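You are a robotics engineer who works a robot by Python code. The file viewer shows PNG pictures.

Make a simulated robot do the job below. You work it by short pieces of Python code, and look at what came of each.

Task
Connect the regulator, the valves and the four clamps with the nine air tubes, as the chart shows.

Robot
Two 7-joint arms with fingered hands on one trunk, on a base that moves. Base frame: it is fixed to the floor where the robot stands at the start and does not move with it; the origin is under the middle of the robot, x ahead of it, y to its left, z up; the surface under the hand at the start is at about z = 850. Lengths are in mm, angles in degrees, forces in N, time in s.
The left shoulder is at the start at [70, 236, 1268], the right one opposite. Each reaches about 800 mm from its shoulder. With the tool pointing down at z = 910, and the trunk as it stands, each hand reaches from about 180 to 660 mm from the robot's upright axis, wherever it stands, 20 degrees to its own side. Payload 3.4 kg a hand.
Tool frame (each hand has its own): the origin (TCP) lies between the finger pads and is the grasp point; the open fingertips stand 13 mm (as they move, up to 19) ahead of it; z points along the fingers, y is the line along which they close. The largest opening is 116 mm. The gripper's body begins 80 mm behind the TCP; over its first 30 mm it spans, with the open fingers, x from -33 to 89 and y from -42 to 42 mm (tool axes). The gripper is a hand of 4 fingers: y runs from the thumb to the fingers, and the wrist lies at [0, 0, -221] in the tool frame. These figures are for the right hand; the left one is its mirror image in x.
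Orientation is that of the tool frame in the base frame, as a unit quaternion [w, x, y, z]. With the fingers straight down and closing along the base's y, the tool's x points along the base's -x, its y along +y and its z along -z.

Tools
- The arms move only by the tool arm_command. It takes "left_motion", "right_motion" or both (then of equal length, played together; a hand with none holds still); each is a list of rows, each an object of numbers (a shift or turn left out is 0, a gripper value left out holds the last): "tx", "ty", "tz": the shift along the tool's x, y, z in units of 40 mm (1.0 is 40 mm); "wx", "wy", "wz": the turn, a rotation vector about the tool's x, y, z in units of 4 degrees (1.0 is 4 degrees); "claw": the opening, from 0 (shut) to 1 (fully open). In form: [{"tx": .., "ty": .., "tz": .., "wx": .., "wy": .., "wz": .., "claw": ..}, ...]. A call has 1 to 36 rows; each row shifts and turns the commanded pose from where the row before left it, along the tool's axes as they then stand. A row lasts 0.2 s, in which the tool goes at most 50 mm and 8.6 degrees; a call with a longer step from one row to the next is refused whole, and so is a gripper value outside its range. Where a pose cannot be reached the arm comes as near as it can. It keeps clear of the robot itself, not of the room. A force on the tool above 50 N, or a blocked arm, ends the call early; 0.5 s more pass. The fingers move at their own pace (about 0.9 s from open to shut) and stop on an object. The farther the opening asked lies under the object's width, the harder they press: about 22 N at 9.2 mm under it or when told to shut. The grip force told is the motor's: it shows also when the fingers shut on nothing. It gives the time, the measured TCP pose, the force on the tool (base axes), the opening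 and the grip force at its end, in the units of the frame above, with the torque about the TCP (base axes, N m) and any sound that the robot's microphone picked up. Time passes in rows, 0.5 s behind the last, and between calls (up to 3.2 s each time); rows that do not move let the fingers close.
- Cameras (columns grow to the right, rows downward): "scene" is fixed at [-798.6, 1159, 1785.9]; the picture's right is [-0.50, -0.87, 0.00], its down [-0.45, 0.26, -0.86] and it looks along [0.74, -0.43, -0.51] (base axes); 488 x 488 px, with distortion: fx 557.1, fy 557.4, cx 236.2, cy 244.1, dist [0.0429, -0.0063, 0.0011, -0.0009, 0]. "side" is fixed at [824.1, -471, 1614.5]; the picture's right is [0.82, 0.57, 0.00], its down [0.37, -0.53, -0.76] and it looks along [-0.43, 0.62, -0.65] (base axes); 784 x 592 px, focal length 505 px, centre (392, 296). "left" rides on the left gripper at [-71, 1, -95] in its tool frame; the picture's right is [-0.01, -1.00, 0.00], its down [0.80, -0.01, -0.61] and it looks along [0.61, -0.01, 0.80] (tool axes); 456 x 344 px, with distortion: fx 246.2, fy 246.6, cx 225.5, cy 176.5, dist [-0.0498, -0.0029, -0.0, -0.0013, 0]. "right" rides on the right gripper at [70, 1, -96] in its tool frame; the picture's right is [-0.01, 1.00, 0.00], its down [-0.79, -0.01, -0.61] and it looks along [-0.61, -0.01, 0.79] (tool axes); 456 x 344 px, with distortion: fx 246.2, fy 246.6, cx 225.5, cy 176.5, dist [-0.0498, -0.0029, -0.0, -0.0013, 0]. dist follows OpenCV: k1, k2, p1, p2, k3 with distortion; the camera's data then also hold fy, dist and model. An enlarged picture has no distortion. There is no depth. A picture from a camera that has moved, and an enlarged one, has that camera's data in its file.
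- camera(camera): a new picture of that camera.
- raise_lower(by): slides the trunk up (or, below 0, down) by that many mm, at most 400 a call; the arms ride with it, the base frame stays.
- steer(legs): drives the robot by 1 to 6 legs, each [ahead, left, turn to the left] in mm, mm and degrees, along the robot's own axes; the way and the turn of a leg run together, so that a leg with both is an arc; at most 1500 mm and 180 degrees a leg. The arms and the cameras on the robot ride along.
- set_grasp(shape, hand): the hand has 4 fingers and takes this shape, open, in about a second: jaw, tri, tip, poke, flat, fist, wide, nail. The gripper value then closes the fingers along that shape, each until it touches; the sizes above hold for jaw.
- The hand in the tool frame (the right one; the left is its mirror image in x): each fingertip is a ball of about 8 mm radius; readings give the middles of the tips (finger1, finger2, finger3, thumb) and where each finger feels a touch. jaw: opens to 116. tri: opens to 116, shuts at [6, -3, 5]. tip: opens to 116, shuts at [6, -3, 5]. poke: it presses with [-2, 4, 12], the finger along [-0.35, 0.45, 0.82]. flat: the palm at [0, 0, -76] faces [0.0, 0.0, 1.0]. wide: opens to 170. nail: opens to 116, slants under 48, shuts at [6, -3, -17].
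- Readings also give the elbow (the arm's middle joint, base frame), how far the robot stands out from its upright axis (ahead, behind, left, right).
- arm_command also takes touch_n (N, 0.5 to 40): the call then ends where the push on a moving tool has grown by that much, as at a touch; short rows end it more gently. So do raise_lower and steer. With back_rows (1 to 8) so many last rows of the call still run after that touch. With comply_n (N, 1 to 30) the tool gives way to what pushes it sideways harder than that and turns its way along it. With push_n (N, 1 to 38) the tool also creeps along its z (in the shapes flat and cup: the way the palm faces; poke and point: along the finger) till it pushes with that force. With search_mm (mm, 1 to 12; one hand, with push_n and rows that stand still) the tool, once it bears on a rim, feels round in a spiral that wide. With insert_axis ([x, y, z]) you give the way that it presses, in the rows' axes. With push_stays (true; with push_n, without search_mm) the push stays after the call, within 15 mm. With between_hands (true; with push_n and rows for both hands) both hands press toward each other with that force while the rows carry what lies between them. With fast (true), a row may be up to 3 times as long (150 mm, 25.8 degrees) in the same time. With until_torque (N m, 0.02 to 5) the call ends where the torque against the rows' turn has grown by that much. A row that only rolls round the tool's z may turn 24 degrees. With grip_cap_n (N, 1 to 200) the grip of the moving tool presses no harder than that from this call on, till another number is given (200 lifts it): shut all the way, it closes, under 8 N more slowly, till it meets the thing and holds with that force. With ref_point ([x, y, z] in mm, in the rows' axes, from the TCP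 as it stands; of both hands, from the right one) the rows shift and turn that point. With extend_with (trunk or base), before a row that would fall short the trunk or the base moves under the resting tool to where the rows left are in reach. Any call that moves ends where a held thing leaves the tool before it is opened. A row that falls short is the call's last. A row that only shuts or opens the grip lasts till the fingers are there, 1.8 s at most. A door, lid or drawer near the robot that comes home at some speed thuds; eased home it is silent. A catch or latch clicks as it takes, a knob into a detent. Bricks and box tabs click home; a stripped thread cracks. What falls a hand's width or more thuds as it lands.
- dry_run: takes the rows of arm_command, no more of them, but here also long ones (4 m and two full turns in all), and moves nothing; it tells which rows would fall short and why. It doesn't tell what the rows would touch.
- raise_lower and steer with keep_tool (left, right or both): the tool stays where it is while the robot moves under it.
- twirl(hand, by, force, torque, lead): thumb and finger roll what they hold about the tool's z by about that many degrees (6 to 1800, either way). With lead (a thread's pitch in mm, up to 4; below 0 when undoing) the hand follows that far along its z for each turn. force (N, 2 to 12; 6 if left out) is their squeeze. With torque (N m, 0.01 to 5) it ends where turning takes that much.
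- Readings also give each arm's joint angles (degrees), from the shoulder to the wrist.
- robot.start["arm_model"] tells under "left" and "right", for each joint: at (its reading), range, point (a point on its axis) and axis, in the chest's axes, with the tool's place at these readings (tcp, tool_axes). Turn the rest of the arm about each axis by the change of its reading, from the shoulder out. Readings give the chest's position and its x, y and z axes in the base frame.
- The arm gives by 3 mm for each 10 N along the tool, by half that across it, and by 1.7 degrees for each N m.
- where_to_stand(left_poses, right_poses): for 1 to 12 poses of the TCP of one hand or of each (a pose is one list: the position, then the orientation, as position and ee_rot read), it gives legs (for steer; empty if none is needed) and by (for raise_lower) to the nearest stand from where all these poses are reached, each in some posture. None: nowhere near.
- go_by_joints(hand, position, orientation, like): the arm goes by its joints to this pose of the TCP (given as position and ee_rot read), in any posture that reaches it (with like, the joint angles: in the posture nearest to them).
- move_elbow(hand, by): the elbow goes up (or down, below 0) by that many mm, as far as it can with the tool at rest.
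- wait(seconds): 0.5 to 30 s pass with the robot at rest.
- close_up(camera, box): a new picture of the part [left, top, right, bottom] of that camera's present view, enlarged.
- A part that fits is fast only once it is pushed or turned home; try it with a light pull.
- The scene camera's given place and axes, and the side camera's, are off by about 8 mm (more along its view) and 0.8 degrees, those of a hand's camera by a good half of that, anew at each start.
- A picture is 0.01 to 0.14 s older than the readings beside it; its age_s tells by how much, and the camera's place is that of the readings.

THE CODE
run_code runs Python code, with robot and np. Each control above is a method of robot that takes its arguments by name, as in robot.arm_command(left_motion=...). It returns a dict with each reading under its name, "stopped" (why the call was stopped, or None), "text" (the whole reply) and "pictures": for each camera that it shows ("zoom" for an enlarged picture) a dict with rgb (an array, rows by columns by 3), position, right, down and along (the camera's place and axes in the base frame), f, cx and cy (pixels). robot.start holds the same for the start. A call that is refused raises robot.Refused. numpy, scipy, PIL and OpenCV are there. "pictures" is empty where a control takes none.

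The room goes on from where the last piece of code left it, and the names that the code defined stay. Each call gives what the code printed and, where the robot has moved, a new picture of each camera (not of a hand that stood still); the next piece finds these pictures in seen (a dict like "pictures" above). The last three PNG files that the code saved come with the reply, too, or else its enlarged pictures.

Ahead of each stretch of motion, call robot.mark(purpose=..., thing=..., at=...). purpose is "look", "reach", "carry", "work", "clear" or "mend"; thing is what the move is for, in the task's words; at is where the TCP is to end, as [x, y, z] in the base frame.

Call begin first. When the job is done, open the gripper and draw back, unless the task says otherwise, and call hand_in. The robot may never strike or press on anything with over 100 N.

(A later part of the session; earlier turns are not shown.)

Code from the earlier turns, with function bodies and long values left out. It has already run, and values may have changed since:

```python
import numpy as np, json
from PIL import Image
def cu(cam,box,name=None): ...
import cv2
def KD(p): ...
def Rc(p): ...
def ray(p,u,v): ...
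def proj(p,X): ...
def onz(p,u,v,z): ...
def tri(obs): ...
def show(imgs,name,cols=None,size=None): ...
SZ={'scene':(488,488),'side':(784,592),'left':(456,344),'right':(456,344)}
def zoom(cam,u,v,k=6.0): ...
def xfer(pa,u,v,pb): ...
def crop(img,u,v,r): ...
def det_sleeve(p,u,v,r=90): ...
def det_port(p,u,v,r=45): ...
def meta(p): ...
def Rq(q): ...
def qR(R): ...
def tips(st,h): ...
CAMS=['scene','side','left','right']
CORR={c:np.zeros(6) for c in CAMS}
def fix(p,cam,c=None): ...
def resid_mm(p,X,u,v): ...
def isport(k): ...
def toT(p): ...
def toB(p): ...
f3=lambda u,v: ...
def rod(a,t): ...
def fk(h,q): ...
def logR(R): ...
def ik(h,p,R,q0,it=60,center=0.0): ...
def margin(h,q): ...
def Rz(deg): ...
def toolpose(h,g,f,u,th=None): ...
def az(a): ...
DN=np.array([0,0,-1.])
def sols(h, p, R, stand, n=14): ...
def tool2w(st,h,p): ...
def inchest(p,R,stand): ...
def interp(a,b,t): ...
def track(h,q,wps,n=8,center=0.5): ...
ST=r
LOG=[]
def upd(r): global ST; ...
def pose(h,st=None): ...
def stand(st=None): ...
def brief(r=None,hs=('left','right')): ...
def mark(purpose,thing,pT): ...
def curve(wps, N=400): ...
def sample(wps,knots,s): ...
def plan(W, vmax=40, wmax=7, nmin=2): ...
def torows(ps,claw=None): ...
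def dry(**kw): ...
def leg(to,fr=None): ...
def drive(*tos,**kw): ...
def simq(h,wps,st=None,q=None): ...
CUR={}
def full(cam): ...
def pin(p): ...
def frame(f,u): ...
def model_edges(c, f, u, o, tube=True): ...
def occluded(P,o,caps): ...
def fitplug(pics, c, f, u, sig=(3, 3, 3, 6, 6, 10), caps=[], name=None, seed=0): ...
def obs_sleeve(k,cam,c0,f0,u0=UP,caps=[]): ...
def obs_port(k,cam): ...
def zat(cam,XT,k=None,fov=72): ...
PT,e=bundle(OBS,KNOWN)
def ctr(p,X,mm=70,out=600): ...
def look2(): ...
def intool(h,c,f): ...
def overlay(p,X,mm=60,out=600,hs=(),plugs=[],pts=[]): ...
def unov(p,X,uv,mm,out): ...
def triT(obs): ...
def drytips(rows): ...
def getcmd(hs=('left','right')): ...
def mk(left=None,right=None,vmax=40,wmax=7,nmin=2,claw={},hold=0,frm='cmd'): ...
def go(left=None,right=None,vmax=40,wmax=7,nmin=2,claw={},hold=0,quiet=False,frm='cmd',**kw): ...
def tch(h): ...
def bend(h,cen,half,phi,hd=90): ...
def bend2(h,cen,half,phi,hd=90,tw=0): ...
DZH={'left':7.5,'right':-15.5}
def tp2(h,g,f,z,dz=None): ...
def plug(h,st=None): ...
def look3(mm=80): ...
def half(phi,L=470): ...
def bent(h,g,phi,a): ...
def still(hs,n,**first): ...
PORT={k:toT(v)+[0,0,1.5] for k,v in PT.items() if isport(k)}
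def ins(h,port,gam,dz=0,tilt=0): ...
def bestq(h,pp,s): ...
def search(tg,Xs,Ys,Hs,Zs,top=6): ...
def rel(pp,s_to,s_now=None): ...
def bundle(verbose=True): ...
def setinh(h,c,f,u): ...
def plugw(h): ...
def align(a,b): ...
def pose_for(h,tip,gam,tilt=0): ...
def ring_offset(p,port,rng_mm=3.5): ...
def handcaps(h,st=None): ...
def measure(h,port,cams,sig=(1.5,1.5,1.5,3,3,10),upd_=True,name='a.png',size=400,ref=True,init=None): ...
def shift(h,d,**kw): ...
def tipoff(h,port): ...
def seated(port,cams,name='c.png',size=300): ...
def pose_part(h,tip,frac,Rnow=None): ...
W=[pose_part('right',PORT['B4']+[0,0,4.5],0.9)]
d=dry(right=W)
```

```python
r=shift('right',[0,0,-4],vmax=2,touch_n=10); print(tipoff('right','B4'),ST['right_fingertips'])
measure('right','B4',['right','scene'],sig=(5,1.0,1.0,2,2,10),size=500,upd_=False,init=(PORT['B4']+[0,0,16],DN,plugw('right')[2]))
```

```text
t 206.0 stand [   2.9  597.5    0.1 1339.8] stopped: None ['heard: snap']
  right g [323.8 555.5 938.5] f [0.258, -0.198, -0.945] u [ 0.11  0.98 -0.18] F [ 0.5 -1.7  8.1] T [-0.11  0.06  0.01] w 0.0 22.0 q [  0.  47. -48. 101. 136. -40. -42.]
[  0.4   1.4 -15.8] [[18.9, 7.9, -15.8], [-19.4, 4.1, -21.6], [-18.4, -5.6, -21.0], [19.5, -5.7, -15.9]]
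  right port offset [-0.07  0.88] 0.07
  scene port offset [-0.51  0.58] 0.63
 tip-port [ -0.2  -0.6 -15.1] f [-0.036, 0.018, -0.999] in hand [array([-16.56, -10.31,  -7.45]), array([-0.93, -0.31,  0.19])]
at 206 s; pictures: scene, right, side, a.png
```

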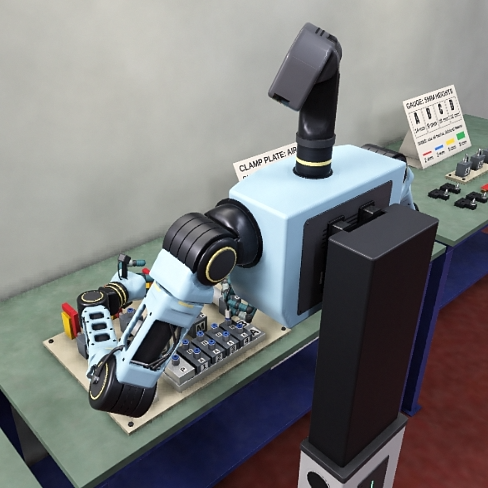

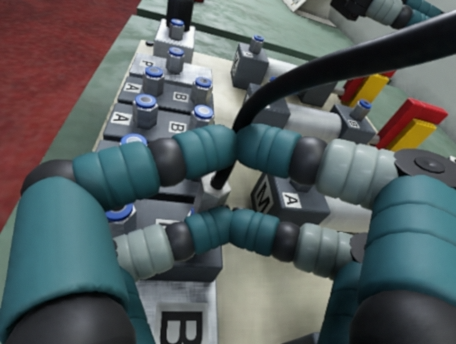

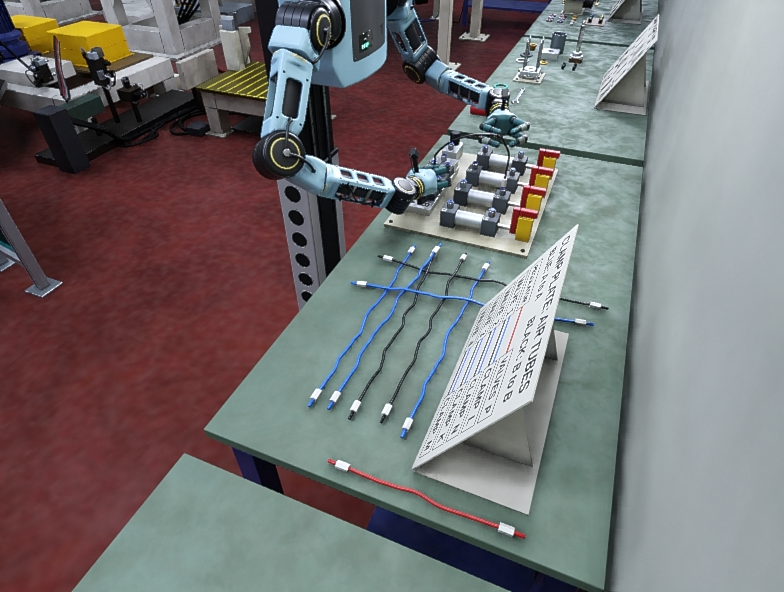

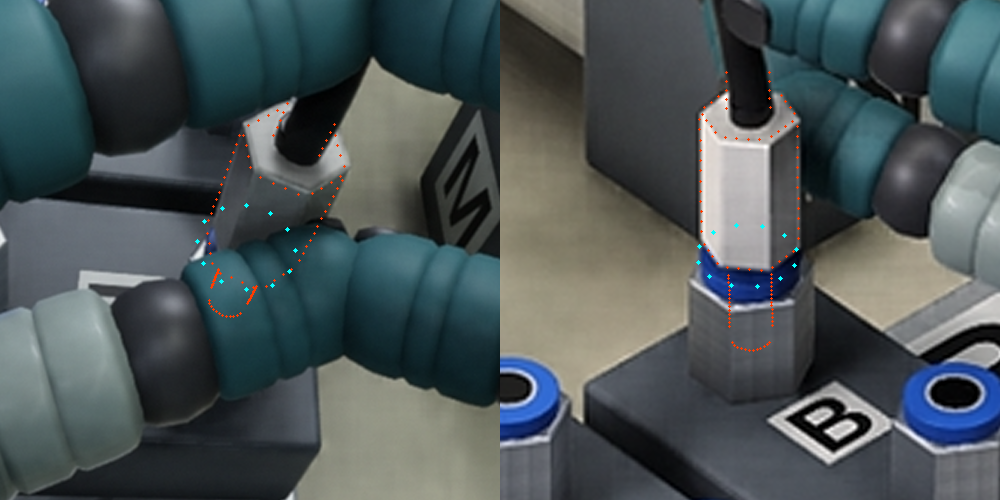

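```python
mark('clear','valve 4 port B',pose('right')[0]+[0,-80,80])
shift('right',[0,0,3],vmax=3,quiet=True)
r=upd(robot.arm_command(right_motion=[{'claw':0.2}]))
C=getcmd(['right'])['right']; go(right=[(C[0]+[0,-30,12],C[1]),(C[0]+[-10,-80,75],C[1])],vmax=25)
for c in CAMS: full(c)
def seatz(port,cams,name='c.png'):
    c0=PORT[port]+[0,0,14]; pics=[]
    for cam in cams:
        p=zat(cam,c0,fov=70)
        if p is None: continue
        d,dm,q=ring_offset(p,port,3.0 if cam in('left','right') else 1.2)
        pics.append(p)
    c_,f_,u_,ti=fitplug(pics,c0,DN,az(110),sig=(2,.7,.7,2,2,20)); print(port,'seated centre',(c_-PORT[port]).round(1),f_); return ti
show(seatz('B4',['right','scene','side'])+seatz('MB',['left','side']),'a.png',size=300)
a=cu('side',[400,100,560,220],'b.png')
```

```text
t 210.8 stand [   2.9  597.6    0.1 1340. ] stopped: None []
  right g [ 313.1  476.4 1012.8] f [0.261, -0.202, -0.944] u [ 0.11  0.98 -0.18] F [ 0.6  0.2 -0.3] T [ 0.02 -0.01  0.01] w 23.0 0.1 q [-17.  65. -27. 116. 144. -45. -40.]
B4 seated centre [ 0.1  0.1 12.6] [-0.04  0.08 -1.  ]
MB seated centre [ 0.4 -0.1 16.5] [ 0.01 -0.03 -1.  ]
at 211 s; pictures: scene, right, side, a.png, b.png
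```

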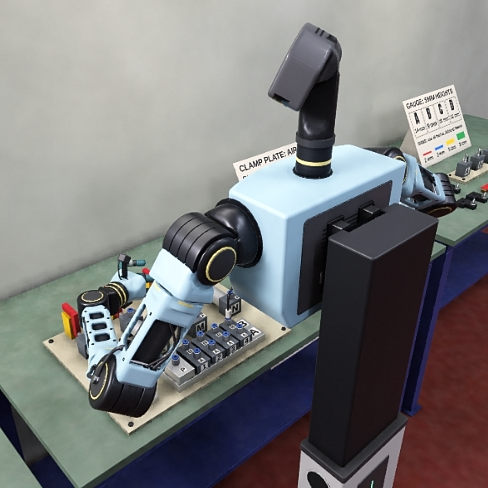

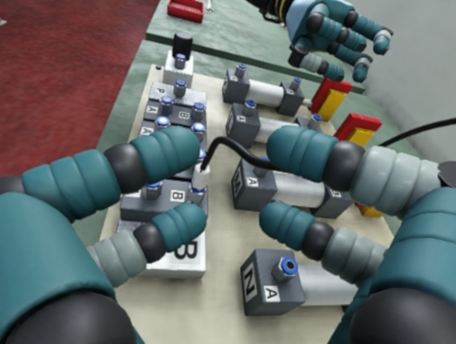

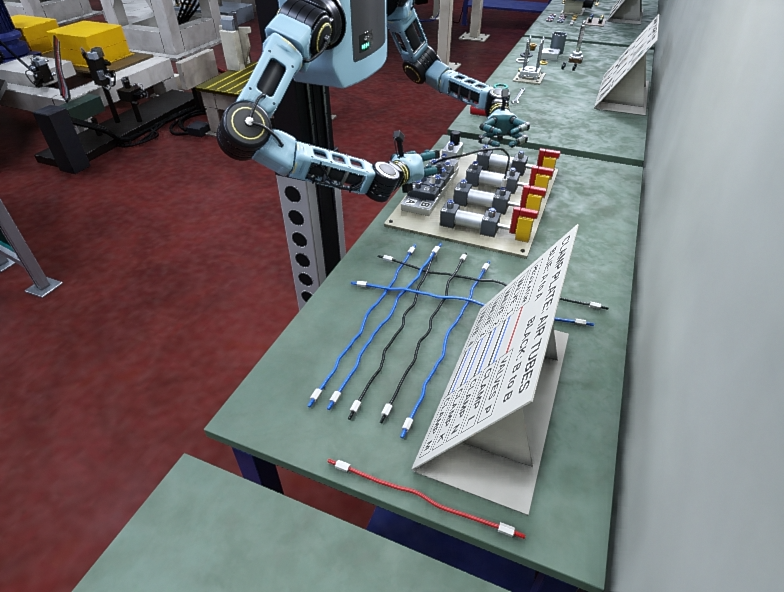

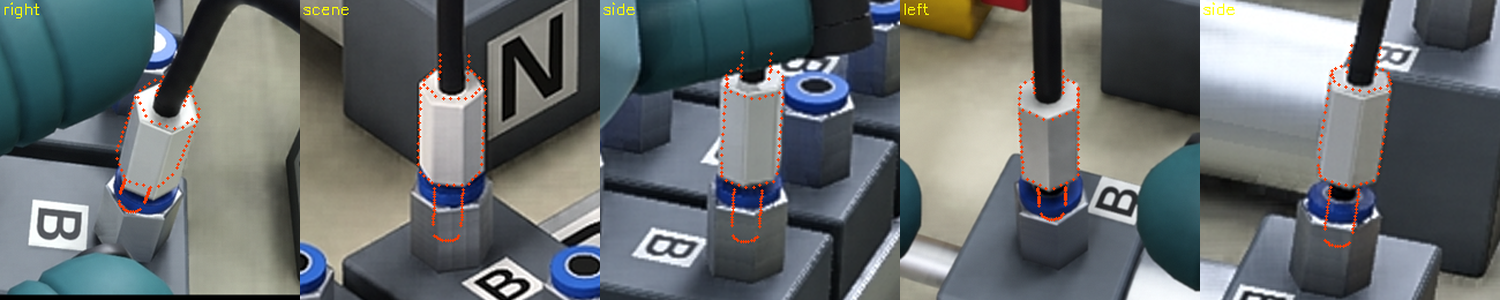

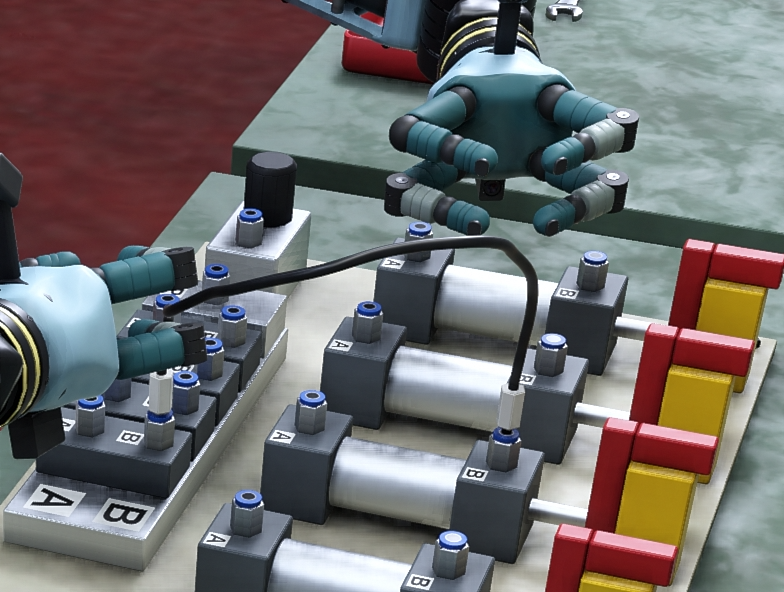

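```python
ims=[cv2.resize(CUR[c]['rgb'],None,fx=2,fy=2,interpolation=cv2.INTER_CUBIC) for c in ('left','right')]
show(ims,'a.png')
```

```text
at 211 s; pictures: a.png
```

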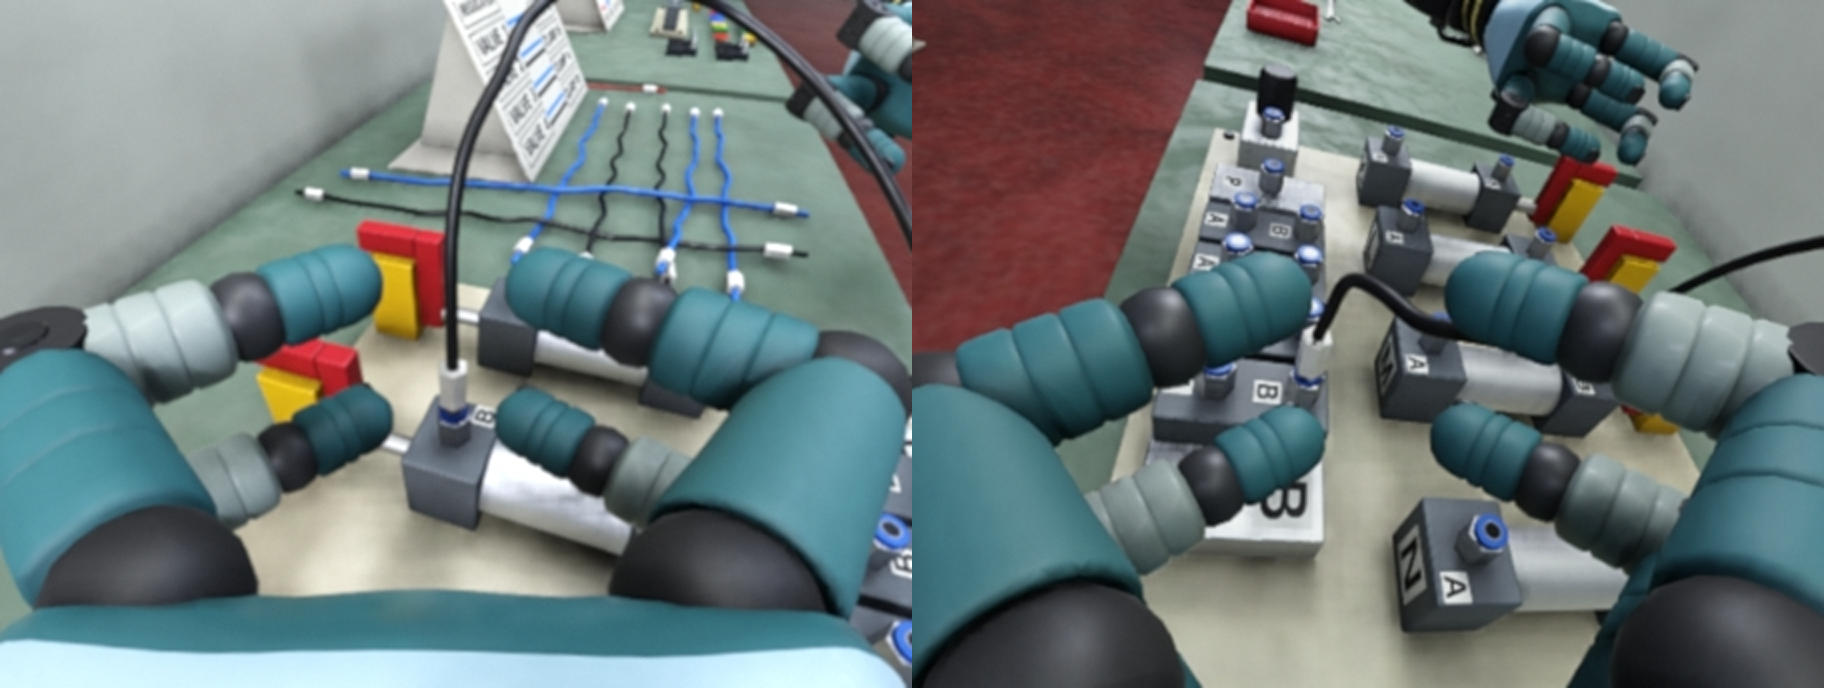

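```python
def dense(pl,n=30):
    pl=np.array(pl,float); return np.vstack([a+(b-a)*np.linspace(0,1,n,endpoint=False)[:,None] for a,b in zip(pl[:-1],pl[1:])])
def curve3(pa,pla,pb,plb):
    B=[ray(pb,*q) for q in dense(plb)]; ob=B[0][0]; db=np.array([b[1] for b in B]); out=[]
    for q in pla:
        o,d=ray(pa,*q); n=np.cross(d,db); dist=np.abs(n@(ob-o))/np.linalg.norm(n,axis=1)
        c=[i for i in range(1,len(dist)-1) if dist[i]<=dist[i-1] and dist[i]<=dist[i+1] and dist[i]<4]
        out.append([toT(o+d*np.linalg.lstsq(np.stack([d,-db[i]],1),ob-o,rcond=None)[0][0]).round(0).tolist() for i in c])
    return out
sd=[(170,312),(215,293),(300,275),(380,253),(440,243),(490,242),(520,258),(532,290),(525,340),(513,385)]
lf=np.array([(452,365),(450,250),(458,170),(490,90),(530,15),(570,-12),(620,-20),(670,-10),(720,15),(800,70),(860,140),(912,230)])/2
rt=np.array([(408,335),(425,295),(440,280),(470,295),(510,322),(545,325),(760,287),(830,258),(912,243)])/2
for x,y in zip(curve3(fix(a,'side'),sd,fix(CUR['left'],'left'),lf),curve3(fix(a,'side'),sd,fix(CUR['right'],'right'),rt)): print(x,y)
```

```text
[[331.0, 515.0, 1011.0]] [[325.0, 534.0, 1001.0], [333.0, 508.0, 1014.0]]
[[363.0, 488.0, 1039.0]] [[359.0, 501.0, 1033.0]]
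[[411.0, 469.0, 1067.0]] [[401.0, 509.0, 1047.0]]
[[448.0, 477.0, 1081.0]] []
[[473.0, 493.0, 1084.0]] []
[[493.0, 517.0, 1077.0]] []
[[489.0, 637.0, 1016.0], [503.0, 553.0, 1055.0]] []
[[506.0, 587.0, 1022.0], [510.0, 565.0, 1033.0]] [[508.0, 575.0, 1028.0]]
[[505.0, 597.0, 989.0], [520.0, 500.0, 1038.0]] [[505.0, 599.0, 988.0]]
[[527.0, 444.0, 1042.0]] [[497.0, 631.0, 944.0]]
at 211 s; pictures: none, as the robot has not moved
```

```python
DZH['left']=-14.0
def hp(h,g,gam,tilt=0):
    z=-az(gam); t=np.radians(tilt); return tp2(h,np.array(g,float),DN*np.cos(t)-z*np.sin(t),z*np.cos(t)+DN*np.sin(t))
g=np.array([501.2,606.8,963.5])
W=[hp('left',g+az(110)*28+[0,0,6],110,8),hp('left',g,110,8)]
d=dry(left=W)
if 'short' not in d['text']:
    mark('mend','black air tube at clamp M port B (not at the stop)',W[-1][0]); go(left=W,vmax=22)
    r=upd(robot.arm_command(left_motion=[{'claw':0.0}])); brief(r,['left']); print(ST['left_fingertips'])
    full('left'); show([overlay(zat(c,g,fov=100),g,90,450) for c in ('left','side')],'a.png')
```

```text
5 rows; every row is in reach
left fingertips at the last pose, as now bent (base frame): [[372.0, 713.0, 1001.0], [369.0, 717.0, 964.0], [335.0, 695.0, 964.0], [337.0, 692.0, 1002.0]]
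t 212.8 stand [   2.9  597.6    0.1 1339.8] stopped: None []
  left g [502.1 606.6 963.7] f [-0.045, 0.132, -0.99] u [ 0.33 -0.93 -0.14] F [-0.6 -0.7  0.1] T [ 0.04 -0.02 -0.01] w 23.8 0.0 q [ 14.  19. -33.  76. 113. -45.  -6.]
t 214.4 stand [   2.9  597.6    0.1 1339.8] stopped: None ['left_touch: [-, [23.1, 2.1, -14.1], [22.8, -3.1, -14.3], -]']
  left g [502.  606.6 963.6] f [-0.046, 0.137, -0.989] u [ 0.34 -0.93 -0.14] F [0.  0.2 0.1] T [ 0.02  0.03 -0.01] w 0.2 19.1 q [ 14.  19. -33.  76. 113. -45.  -6.]
[[-18.7, 7.3, -15.9], [19.2, 7.8, -16.3], [18.3, -7.6, -15.8], [-19.3, -3.9, -15.8]]
at 215 s; pictures: scene, left, side, a.png
```

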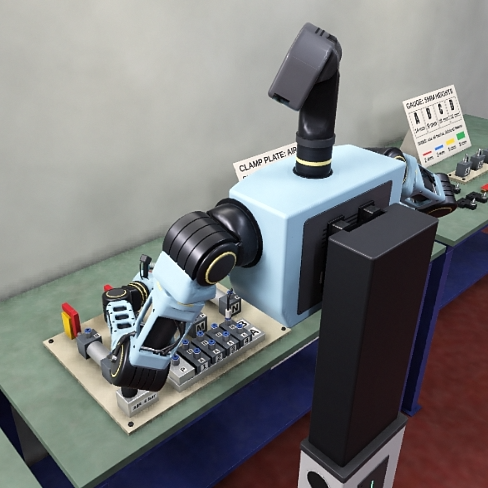

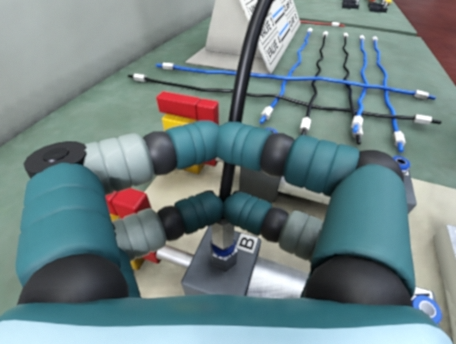

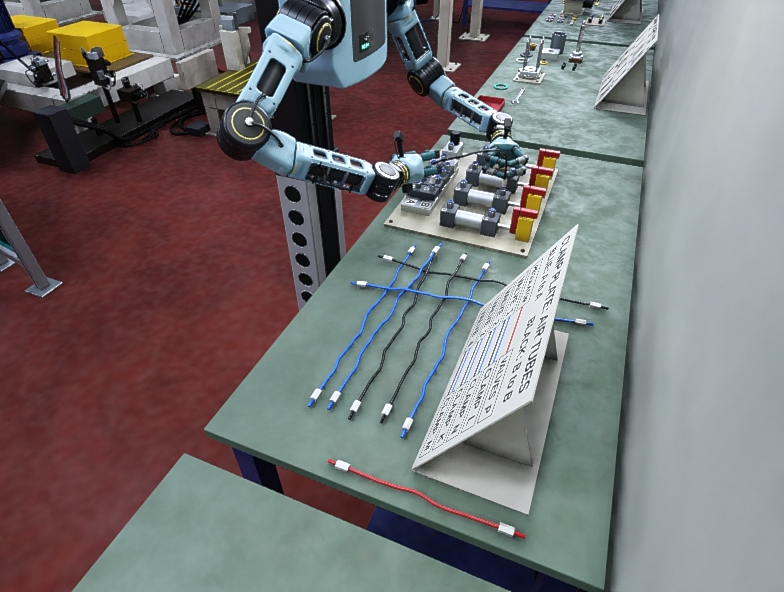

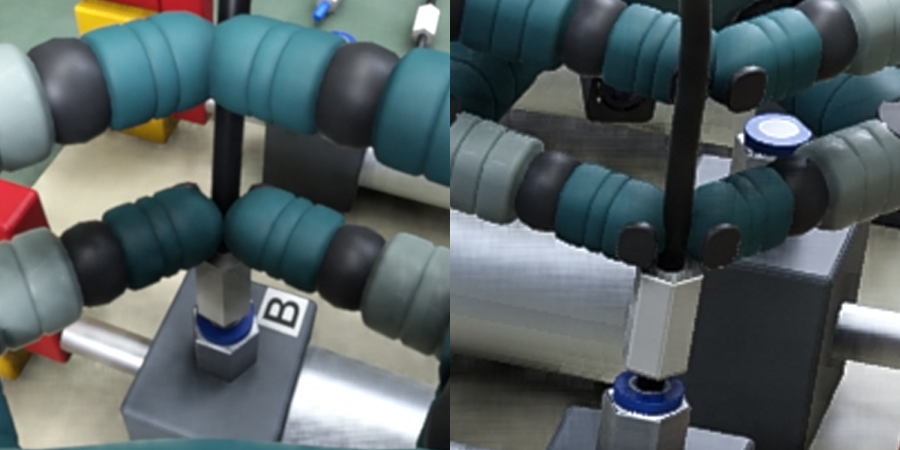

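```python
z0=plug('left')[0][2]
for i in range(5):
    r=shift('left',[0,0,-2.5],vmax=2,touch_n=14,quiet=True); Fz=toT(r['left_ft_force']); print(round(plug('left')[0][2]-z0,1),Fz.round(1),r['stopped'],[l for l in r['text'].split('\n') if 'heard' in l],r['left_fingertips'][1:3])
    if r['stopped'] or Fz[2]>16: break
full('left'); show(seatz('MB',['left','side']),'a.png',size=400)
```

```text
-2.0 [-0.7 -0.7  5.7] None [] [[19.2, 7.0, -16.1], [18.9, -7.4, -15.4]]
-2.4 [-1.   0.1  8.4] None [] [[19.2, 7.0, -16.1], [18.9, -7.4, -15.4]]
-5.5 [-0.2 -0.3  8.6] None [] [[19.2, 7.0, -16.1], [18.9, -7.4, -15.4]]
-5.4 [-1.5  0.1 12.6] None [] [[19.2, 7.0, -16.1], [18.9, -7.4, -15.4]]
-5.5 [-1.   0.1 17.8] None [] [[19.2, 7.0, -16.1], [19.3, -6.8, -17.7]]
MB seated centre [ 0.5 -0.2 11.2] [-0.   -0.05 -1.  ]
at 222 s; pictures: scene, left, side, a.png
```

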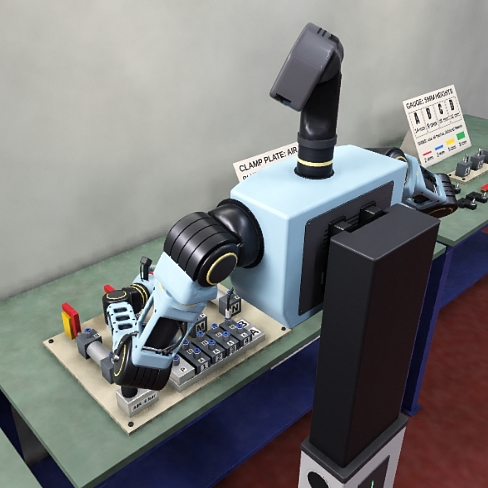

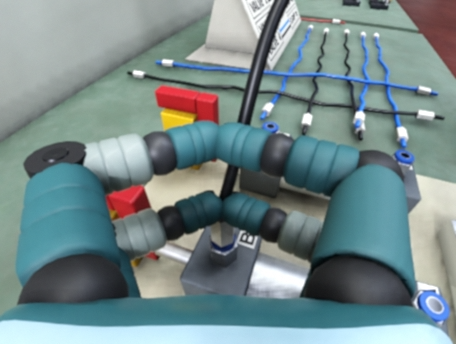

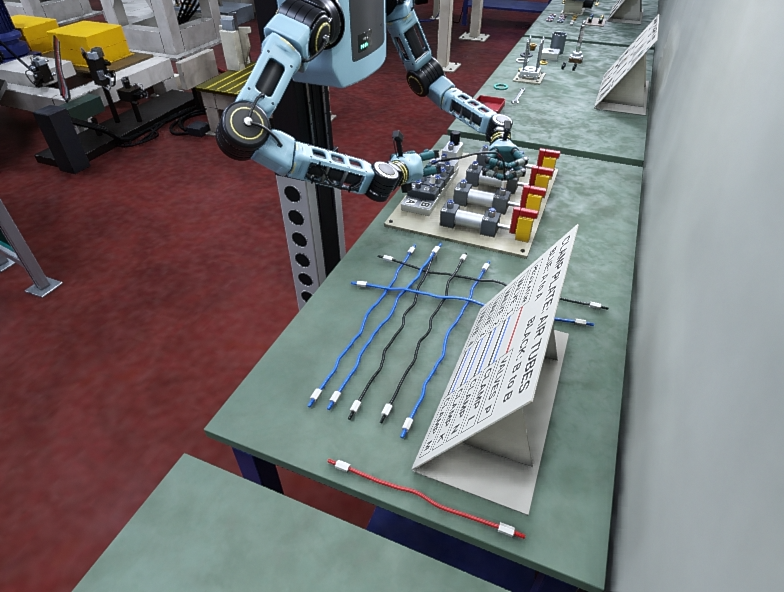

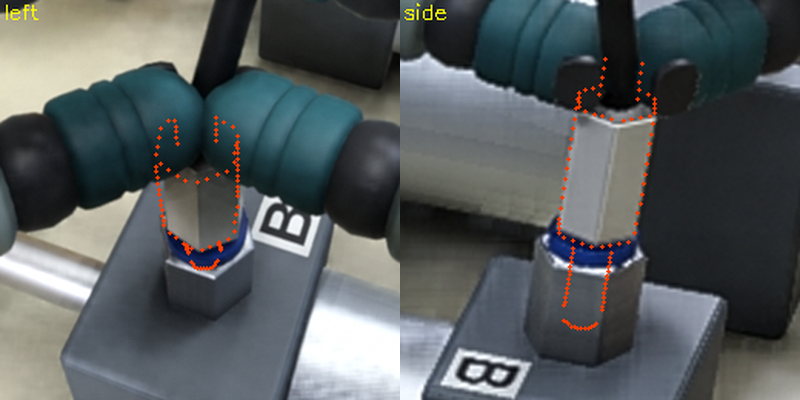

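```python
mark('clear','clamp M port B',pose('left')[0]+az(110)*75+[0,0,90])
shift('left',[0,0,8],vmax=5,quiet=True); print(toT(ST['left_ft_force']))
r=upd(robot.arm_command(left_motion=[{'claw':0.2}]))
C=getcmd(['left'])['left']; go(left=[(C[0]+az(110)*30+[0,0,10],C[1]),(C[0]+az(110)*75+[0,0,90],C[1])],vmax=28)
for c in CAMS: full(c)
a=cu('side',[400,100,560,220],'b.png'); show(seatz('MB',['left','side']),'a.png',size=300)
```

```text
[-1.55 -0.05  1.9 ]
t 226.4 stand [   2.9  597.5    0.1 1339.8] stopped: None []
  left g [ 475.8  677.2 1048.7] f [-0.047, 0.134, -0.99] u [ 0.34 -0.93 -0.14] F [ 1.1 -0.2  0. ] T [0.03 0.   0.02] w 23.6 0.1 q [  8.  37. -26. 100. 115. -44.   9.]
MB seated centre [ 0.   0.1 12.6] [ 0.03 -0.06 -1.  ]
at 226 s; pictures: scene, left, side, b.png, a.png
```

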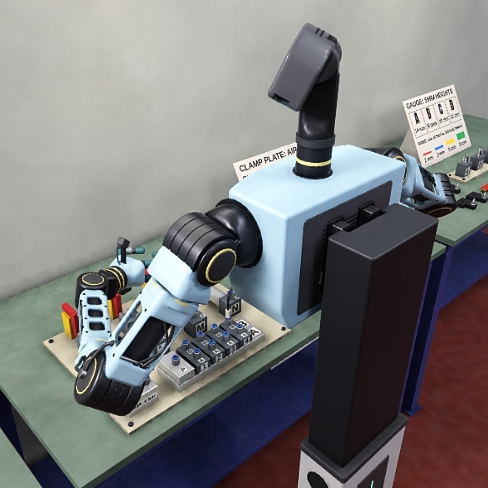

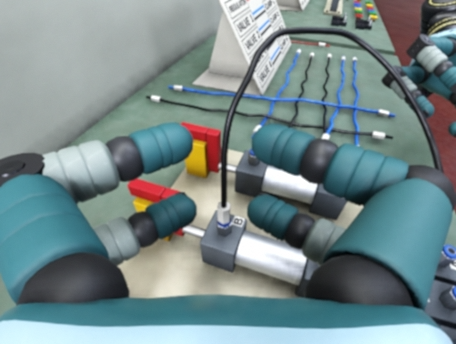

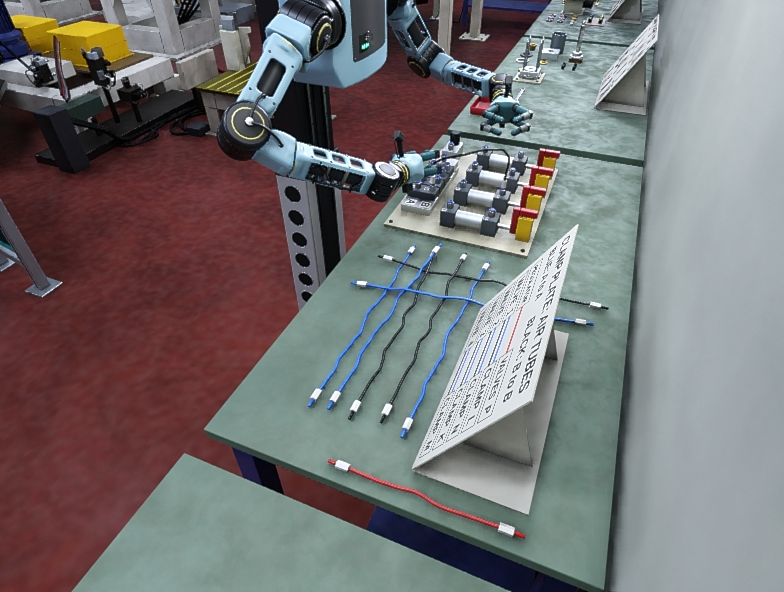

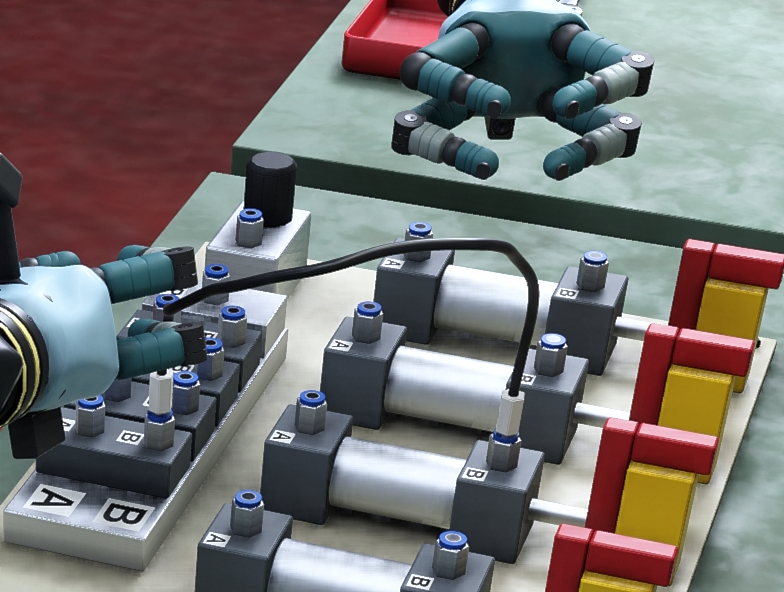

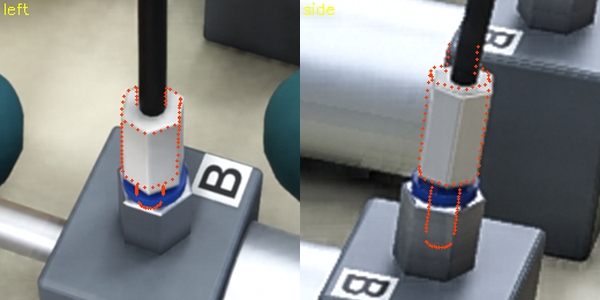

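```python
ims=[]
for port in ('MB','B4'):
    X=PORT[port]; p=zat('side',X); 
    pts=[X+az(-100)*6.3+[0,0,dz] for dz in (0,1,2,3)]
    ims.append(overlay(p,X+[0,0,2],26,520))
show(ims,'a.png')
```

```text
at 226 s; pictures: a.png
```

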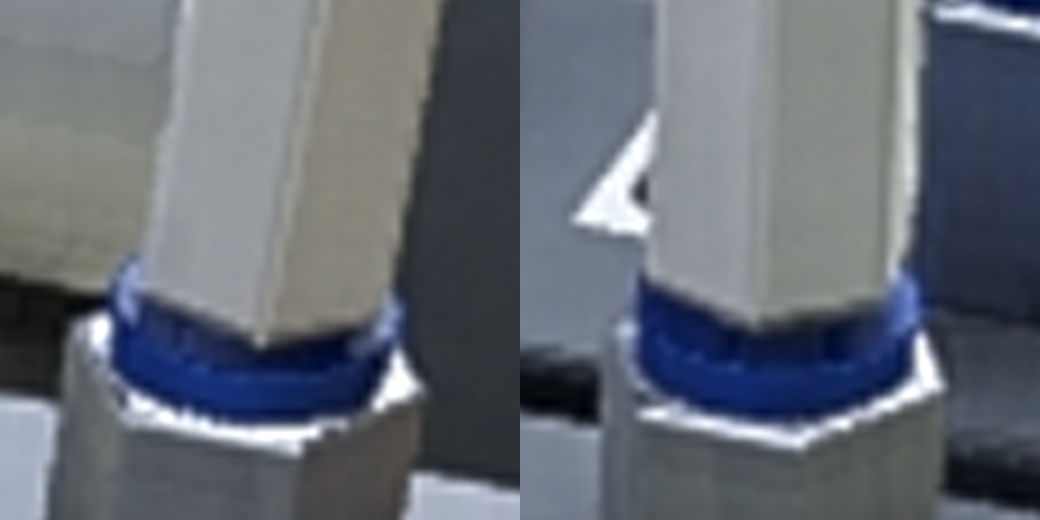

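```python
import inspect
print(PT); print(CORR)
ps=[robot.camera(camera=c)['pictures'][c] for c in ('scene','side')]
Image.fromarray(ps[0]['rgb']).resize((976,976),Image.LANCZOS).save('a.png');Image.fromarray(ps[1]['rgb']).resize((1176,888),Image.LANCZOS).save('b.png')
```

```text
{'A1': array([107.94, 740.25, 923.39]), 'A2': array([117.99, 696.45, 923.44]), 'A3': array([128.1 , 652.55, 923.42]), 'A4': array([138.4 , 608.48, 923.31]), 'B1': array([148.7 , 749.58, 923.37]), 'B2': array([159.  , 705.76, 923.4 ]), 'B3': array([169.19, 661.85, 923.35]), 'B4': array([179.41, 617.82, 923.38]), 'G': array([ 84.65, 874.77, 926.13]), 'KA': array([189.28, 912.74, 926.12]), 'KB': array([298.42, 937.7 , 926.07]), 'LA': array([216.38, 795.77, 926.07]), 'LB': array([325.45, 820.9 , 926.12]), 'MA': array([243.31, 678.86, 926.17]), 'MB': array([352.28, 704.03, 926.15]), 'NA': array([269.93, 561.93, 926.21]), 'NB': array([379.09, 587.05, 926.17]), 'P': array([111.24, 792.38, 923.48]), 'Rf': array([ 764.42, -102.77,  856.44]), 'Rn': array([ 499.25, -163.52,  856.32]), 'T1L': array([157.21, 315.37, 856.16]), 'T1R': array([ 268.53, -164.58,  856.48]), 'T2L': array([255.86, 399.91, 856.02]), 'T2R': array([365.39, -80.35, 856.4 ]), 'T3R': array([398.05, -63.97, 856.44]), 'T4R': array([442.08, -58.98, 856.4 ]), 'T5L': array([379.35, 446.92, 857.06]), 'T5R': array([492.85, -32.31, 856.48]), 'T6L': array([441.97, 446.64, 855.78]), 'T6R': array([540.89, -35.51, 856.28]), 'T7f': array([705.71, 464.69, 855.46]), 'T7n': array([231.74, 333.08, 862.62]), 'T8f': array([697.87, 392.9 , 855.48]), 'T8n': array([234.27, 227.14, 856.97])}
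{'scene': array([-1.35, -4.84,  3.83, -0.6 , -0.21,  0.48]), 'side': array([ 0.75,  2.81, -2.27,  0.36,  0.7 ,  0.08]), 'left': array([ 2.77,  7.47, -0.99,  0.06,  0.42,  0.18]), 'right': array([-2.71,  3.97,  7.21, -0.12,  0.03, -0.36])}
at 226 s; pictures: a.png, b.png
```

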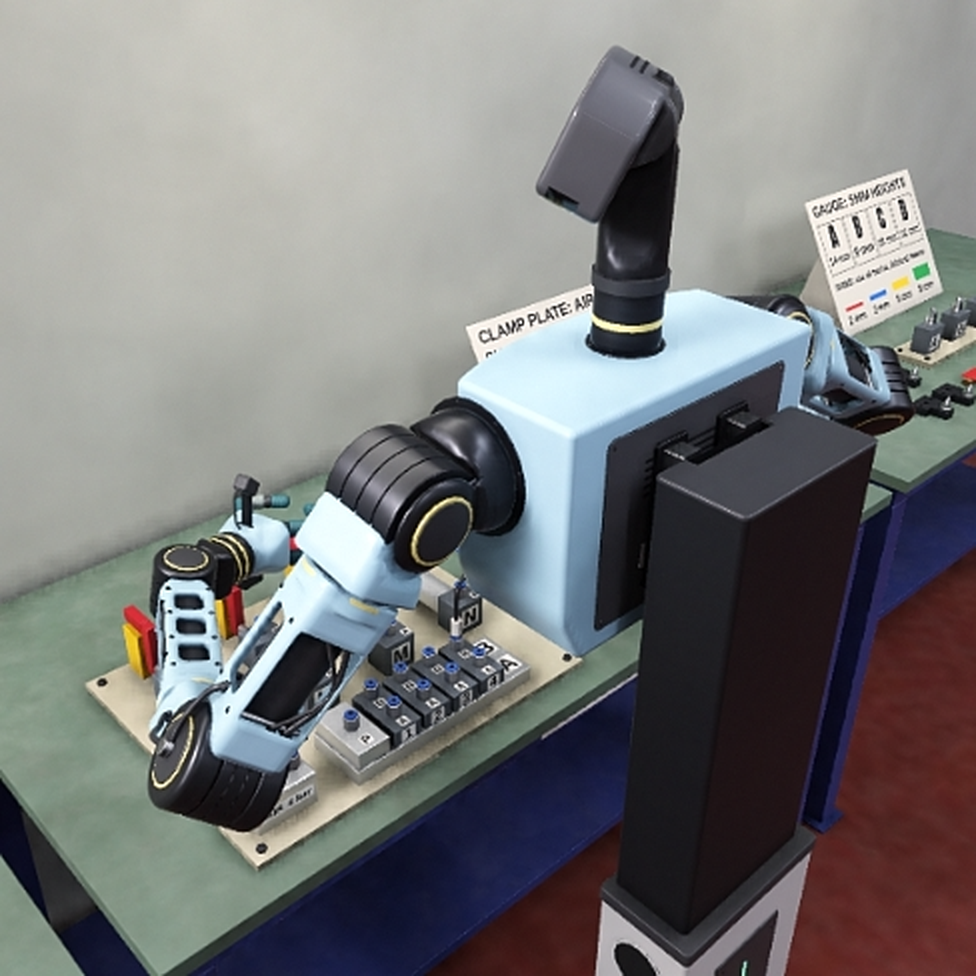

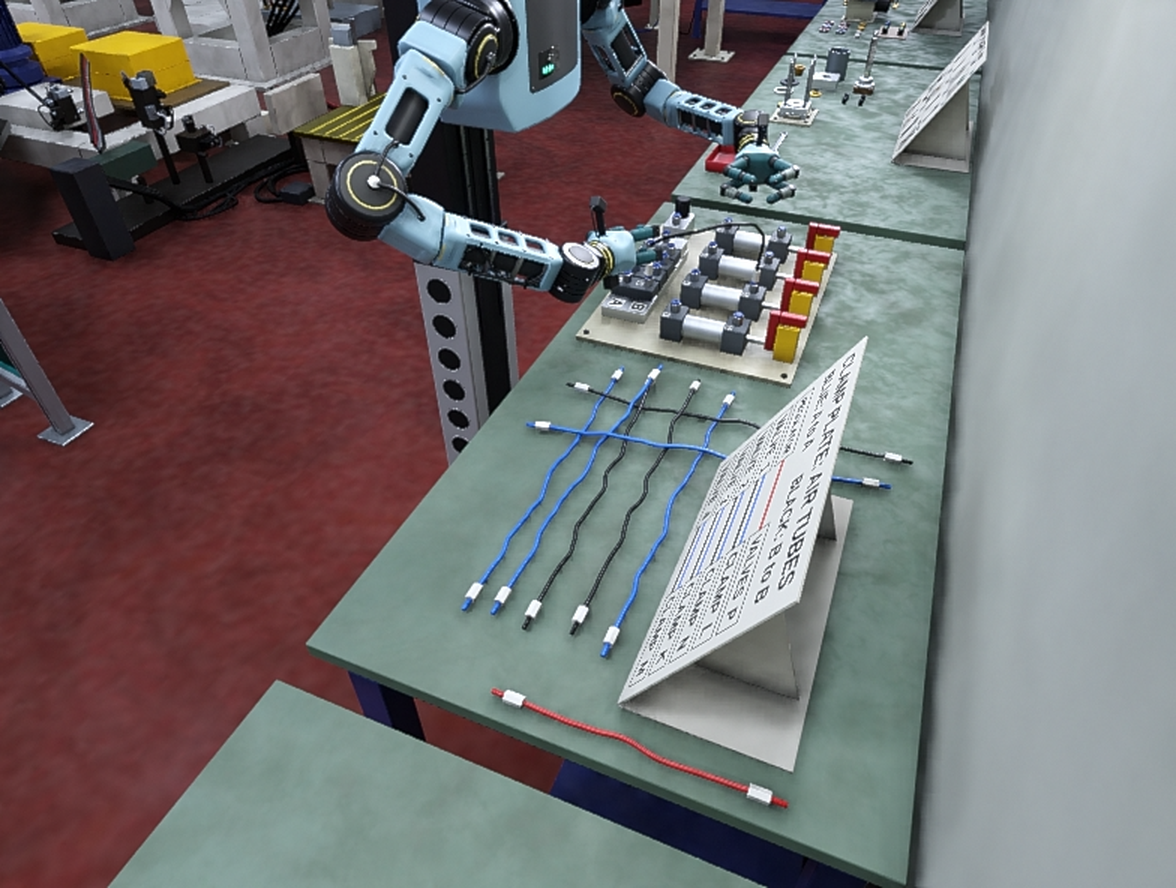

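```python
p=cu('side',[340,220,640,345],'a.png')
p2=cu('side',[370,110,570,260],'b.png')
```

```text
at 226 s; pictures: a.png, b.png
```

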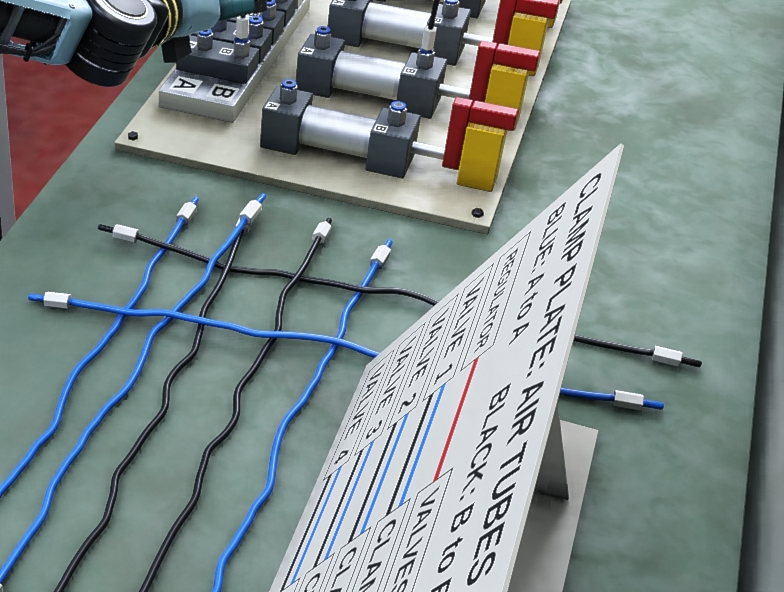

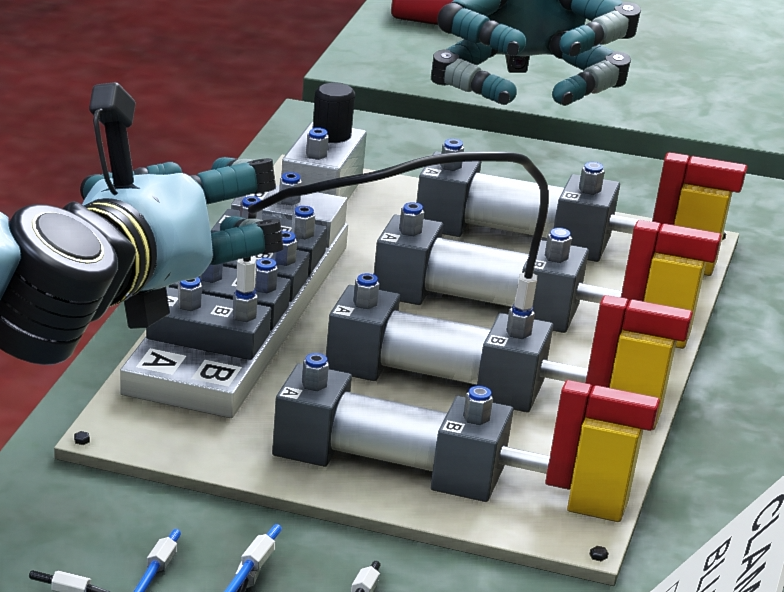

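```python
full('side');full('scene')
def topv(cam,X0,X1,Y0,Y1,z=856,ppm=4,grid=50,k=None):
    # rectified top view: up = +X, left = +Y
    P=fix(CUR[cam],cam); c=np.array([[X0,Y0,z],[X1,Y0,z],[X0,Y1,z],[X1,Y1,z]]); uv=proj(P,toB(c)); W,H=SZ[cam]
    m=(uv.min(0)+uv.max(0))/2; e=uv.max(0)-uv.min(0)+4; k=k or min(6,W/e[0],H/e[1])
    p=zoom(cam,m[0],m[1],max(1.05,k)); p['cam']=cam; pr,o,R=pin(p)
    Xs=np.arange(X1,X0,-1/ppm);Ys=np.arange(Y1,Y0,-1/ppm); G=np.stack([*np.meshgrid(Xs,Ys,indexing='ij'),np.full((len(Xs),len(Ys)),z)],2)
    a=pr(G).astype(np.float32); im=cv2.remap(p['rgb'],a[...,0],a[...,1],cv2.INTER_CUBIC)
    if grid:
        for X in range(int(np.ceil(X0/grid))*grid,int(X1)+1,grid):
            for Y in range(int(np.ceil(Y0/grid))*grid,int(Y1)+1,grid):
                u,v=int((Y1-Y)*ppm),int((X1-X)*ppm); cv2.drawMarker(im,(u,v),(255,255,0),cv2.MARKER_CROSS,7,1)
                if Y+grid>Y1: cv2.putText(im,str(X),(2,v-3),0,.4,(255,255,0),1)
                if X+grid>X1: cv2.putText(im,str(Y),(u+2,12),0,.4,(255,255,0),1)
    return im
show([topv('side',230,560,100,420,ppm=2.5),topv('side',560,860,100,420,ppm=2.5)],'a.png')
show([topv('side',240,380,120,230,ppm=5,grid=20),topv('side',680,820,170,280,ppm=5,grid=20)],'b.png')
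```

```text
at 226 s; pictures: a.png, b.png
```

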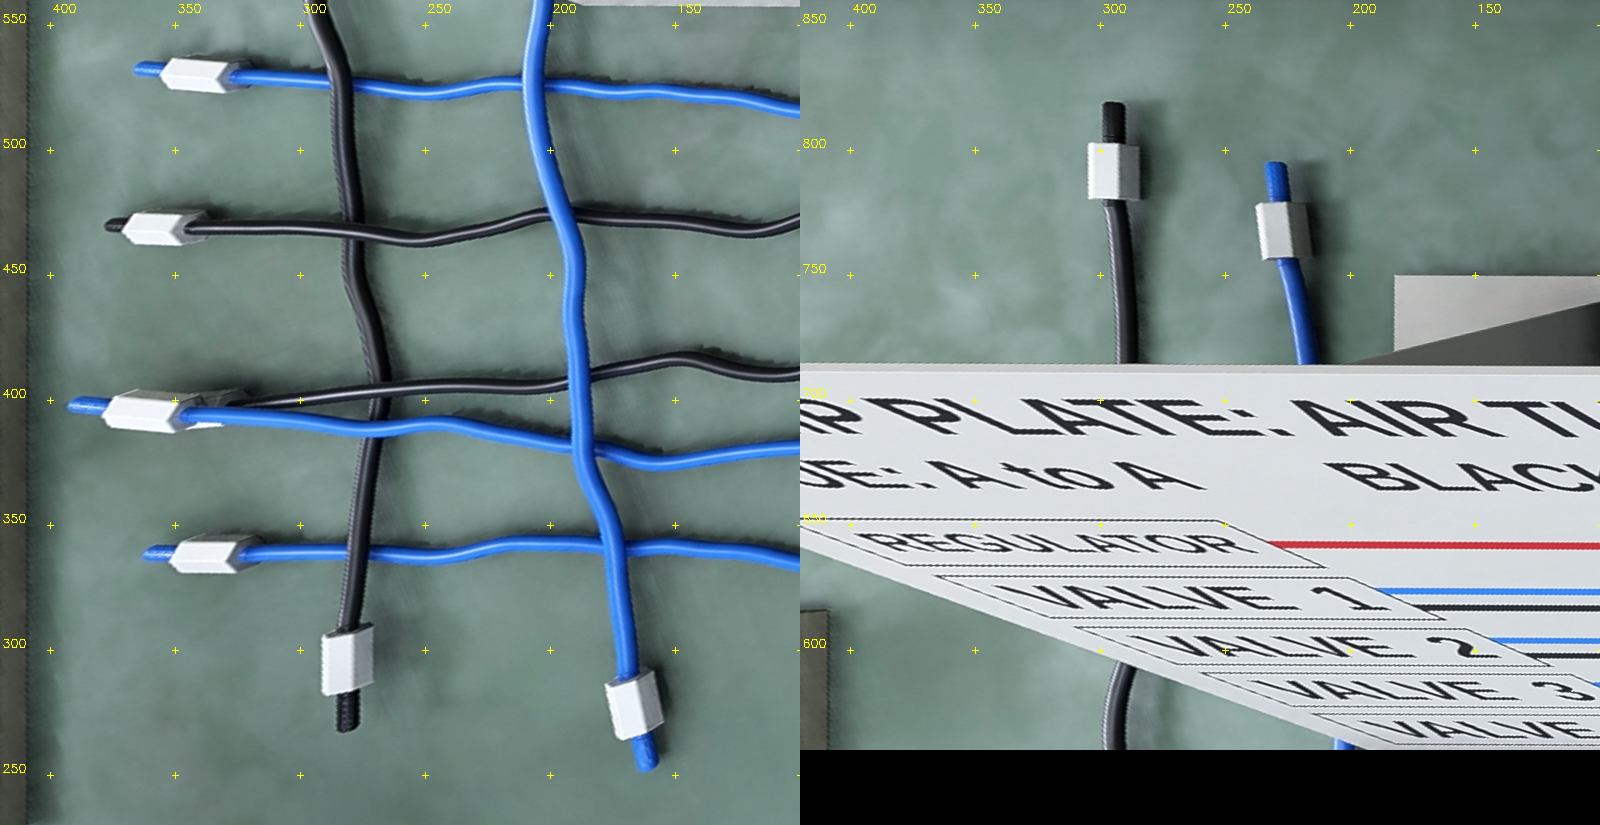

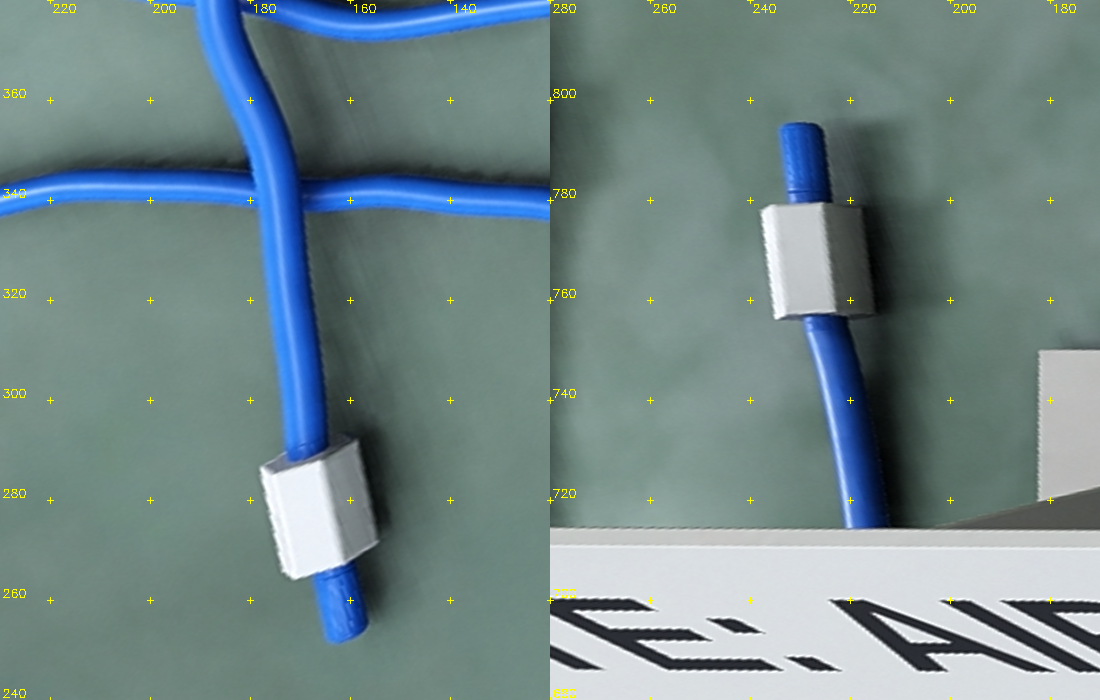

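```python
a=cu('scene',[0,250,488,488]);b=cu('side',[200,150,400,320]);c=cu('side',[180,400,400,592])
def gam_(im,g=0.55): return (255*(im/255.)**g).astype(np.uint8)
show([gam_(a['rgb'])],'a.png',size=1200); show([gam_(b['rgb']),gam_(c['rgb'])],'b.png')
print([ (round(l['time']),np.round(stand(l))) for i,l in enumerate(LOG) if i==0 or np.abs(np.array(stand(l))[:3]-np.array(stand(LOG[i-1]))[:3]).max()>5])
```

```text
[(6, array([-106.,   24.,   -0., 1268.])), (180, array([   3.,  598.,    0., 1339.]))]
at 226 s; pictures: a.png, b.png
```

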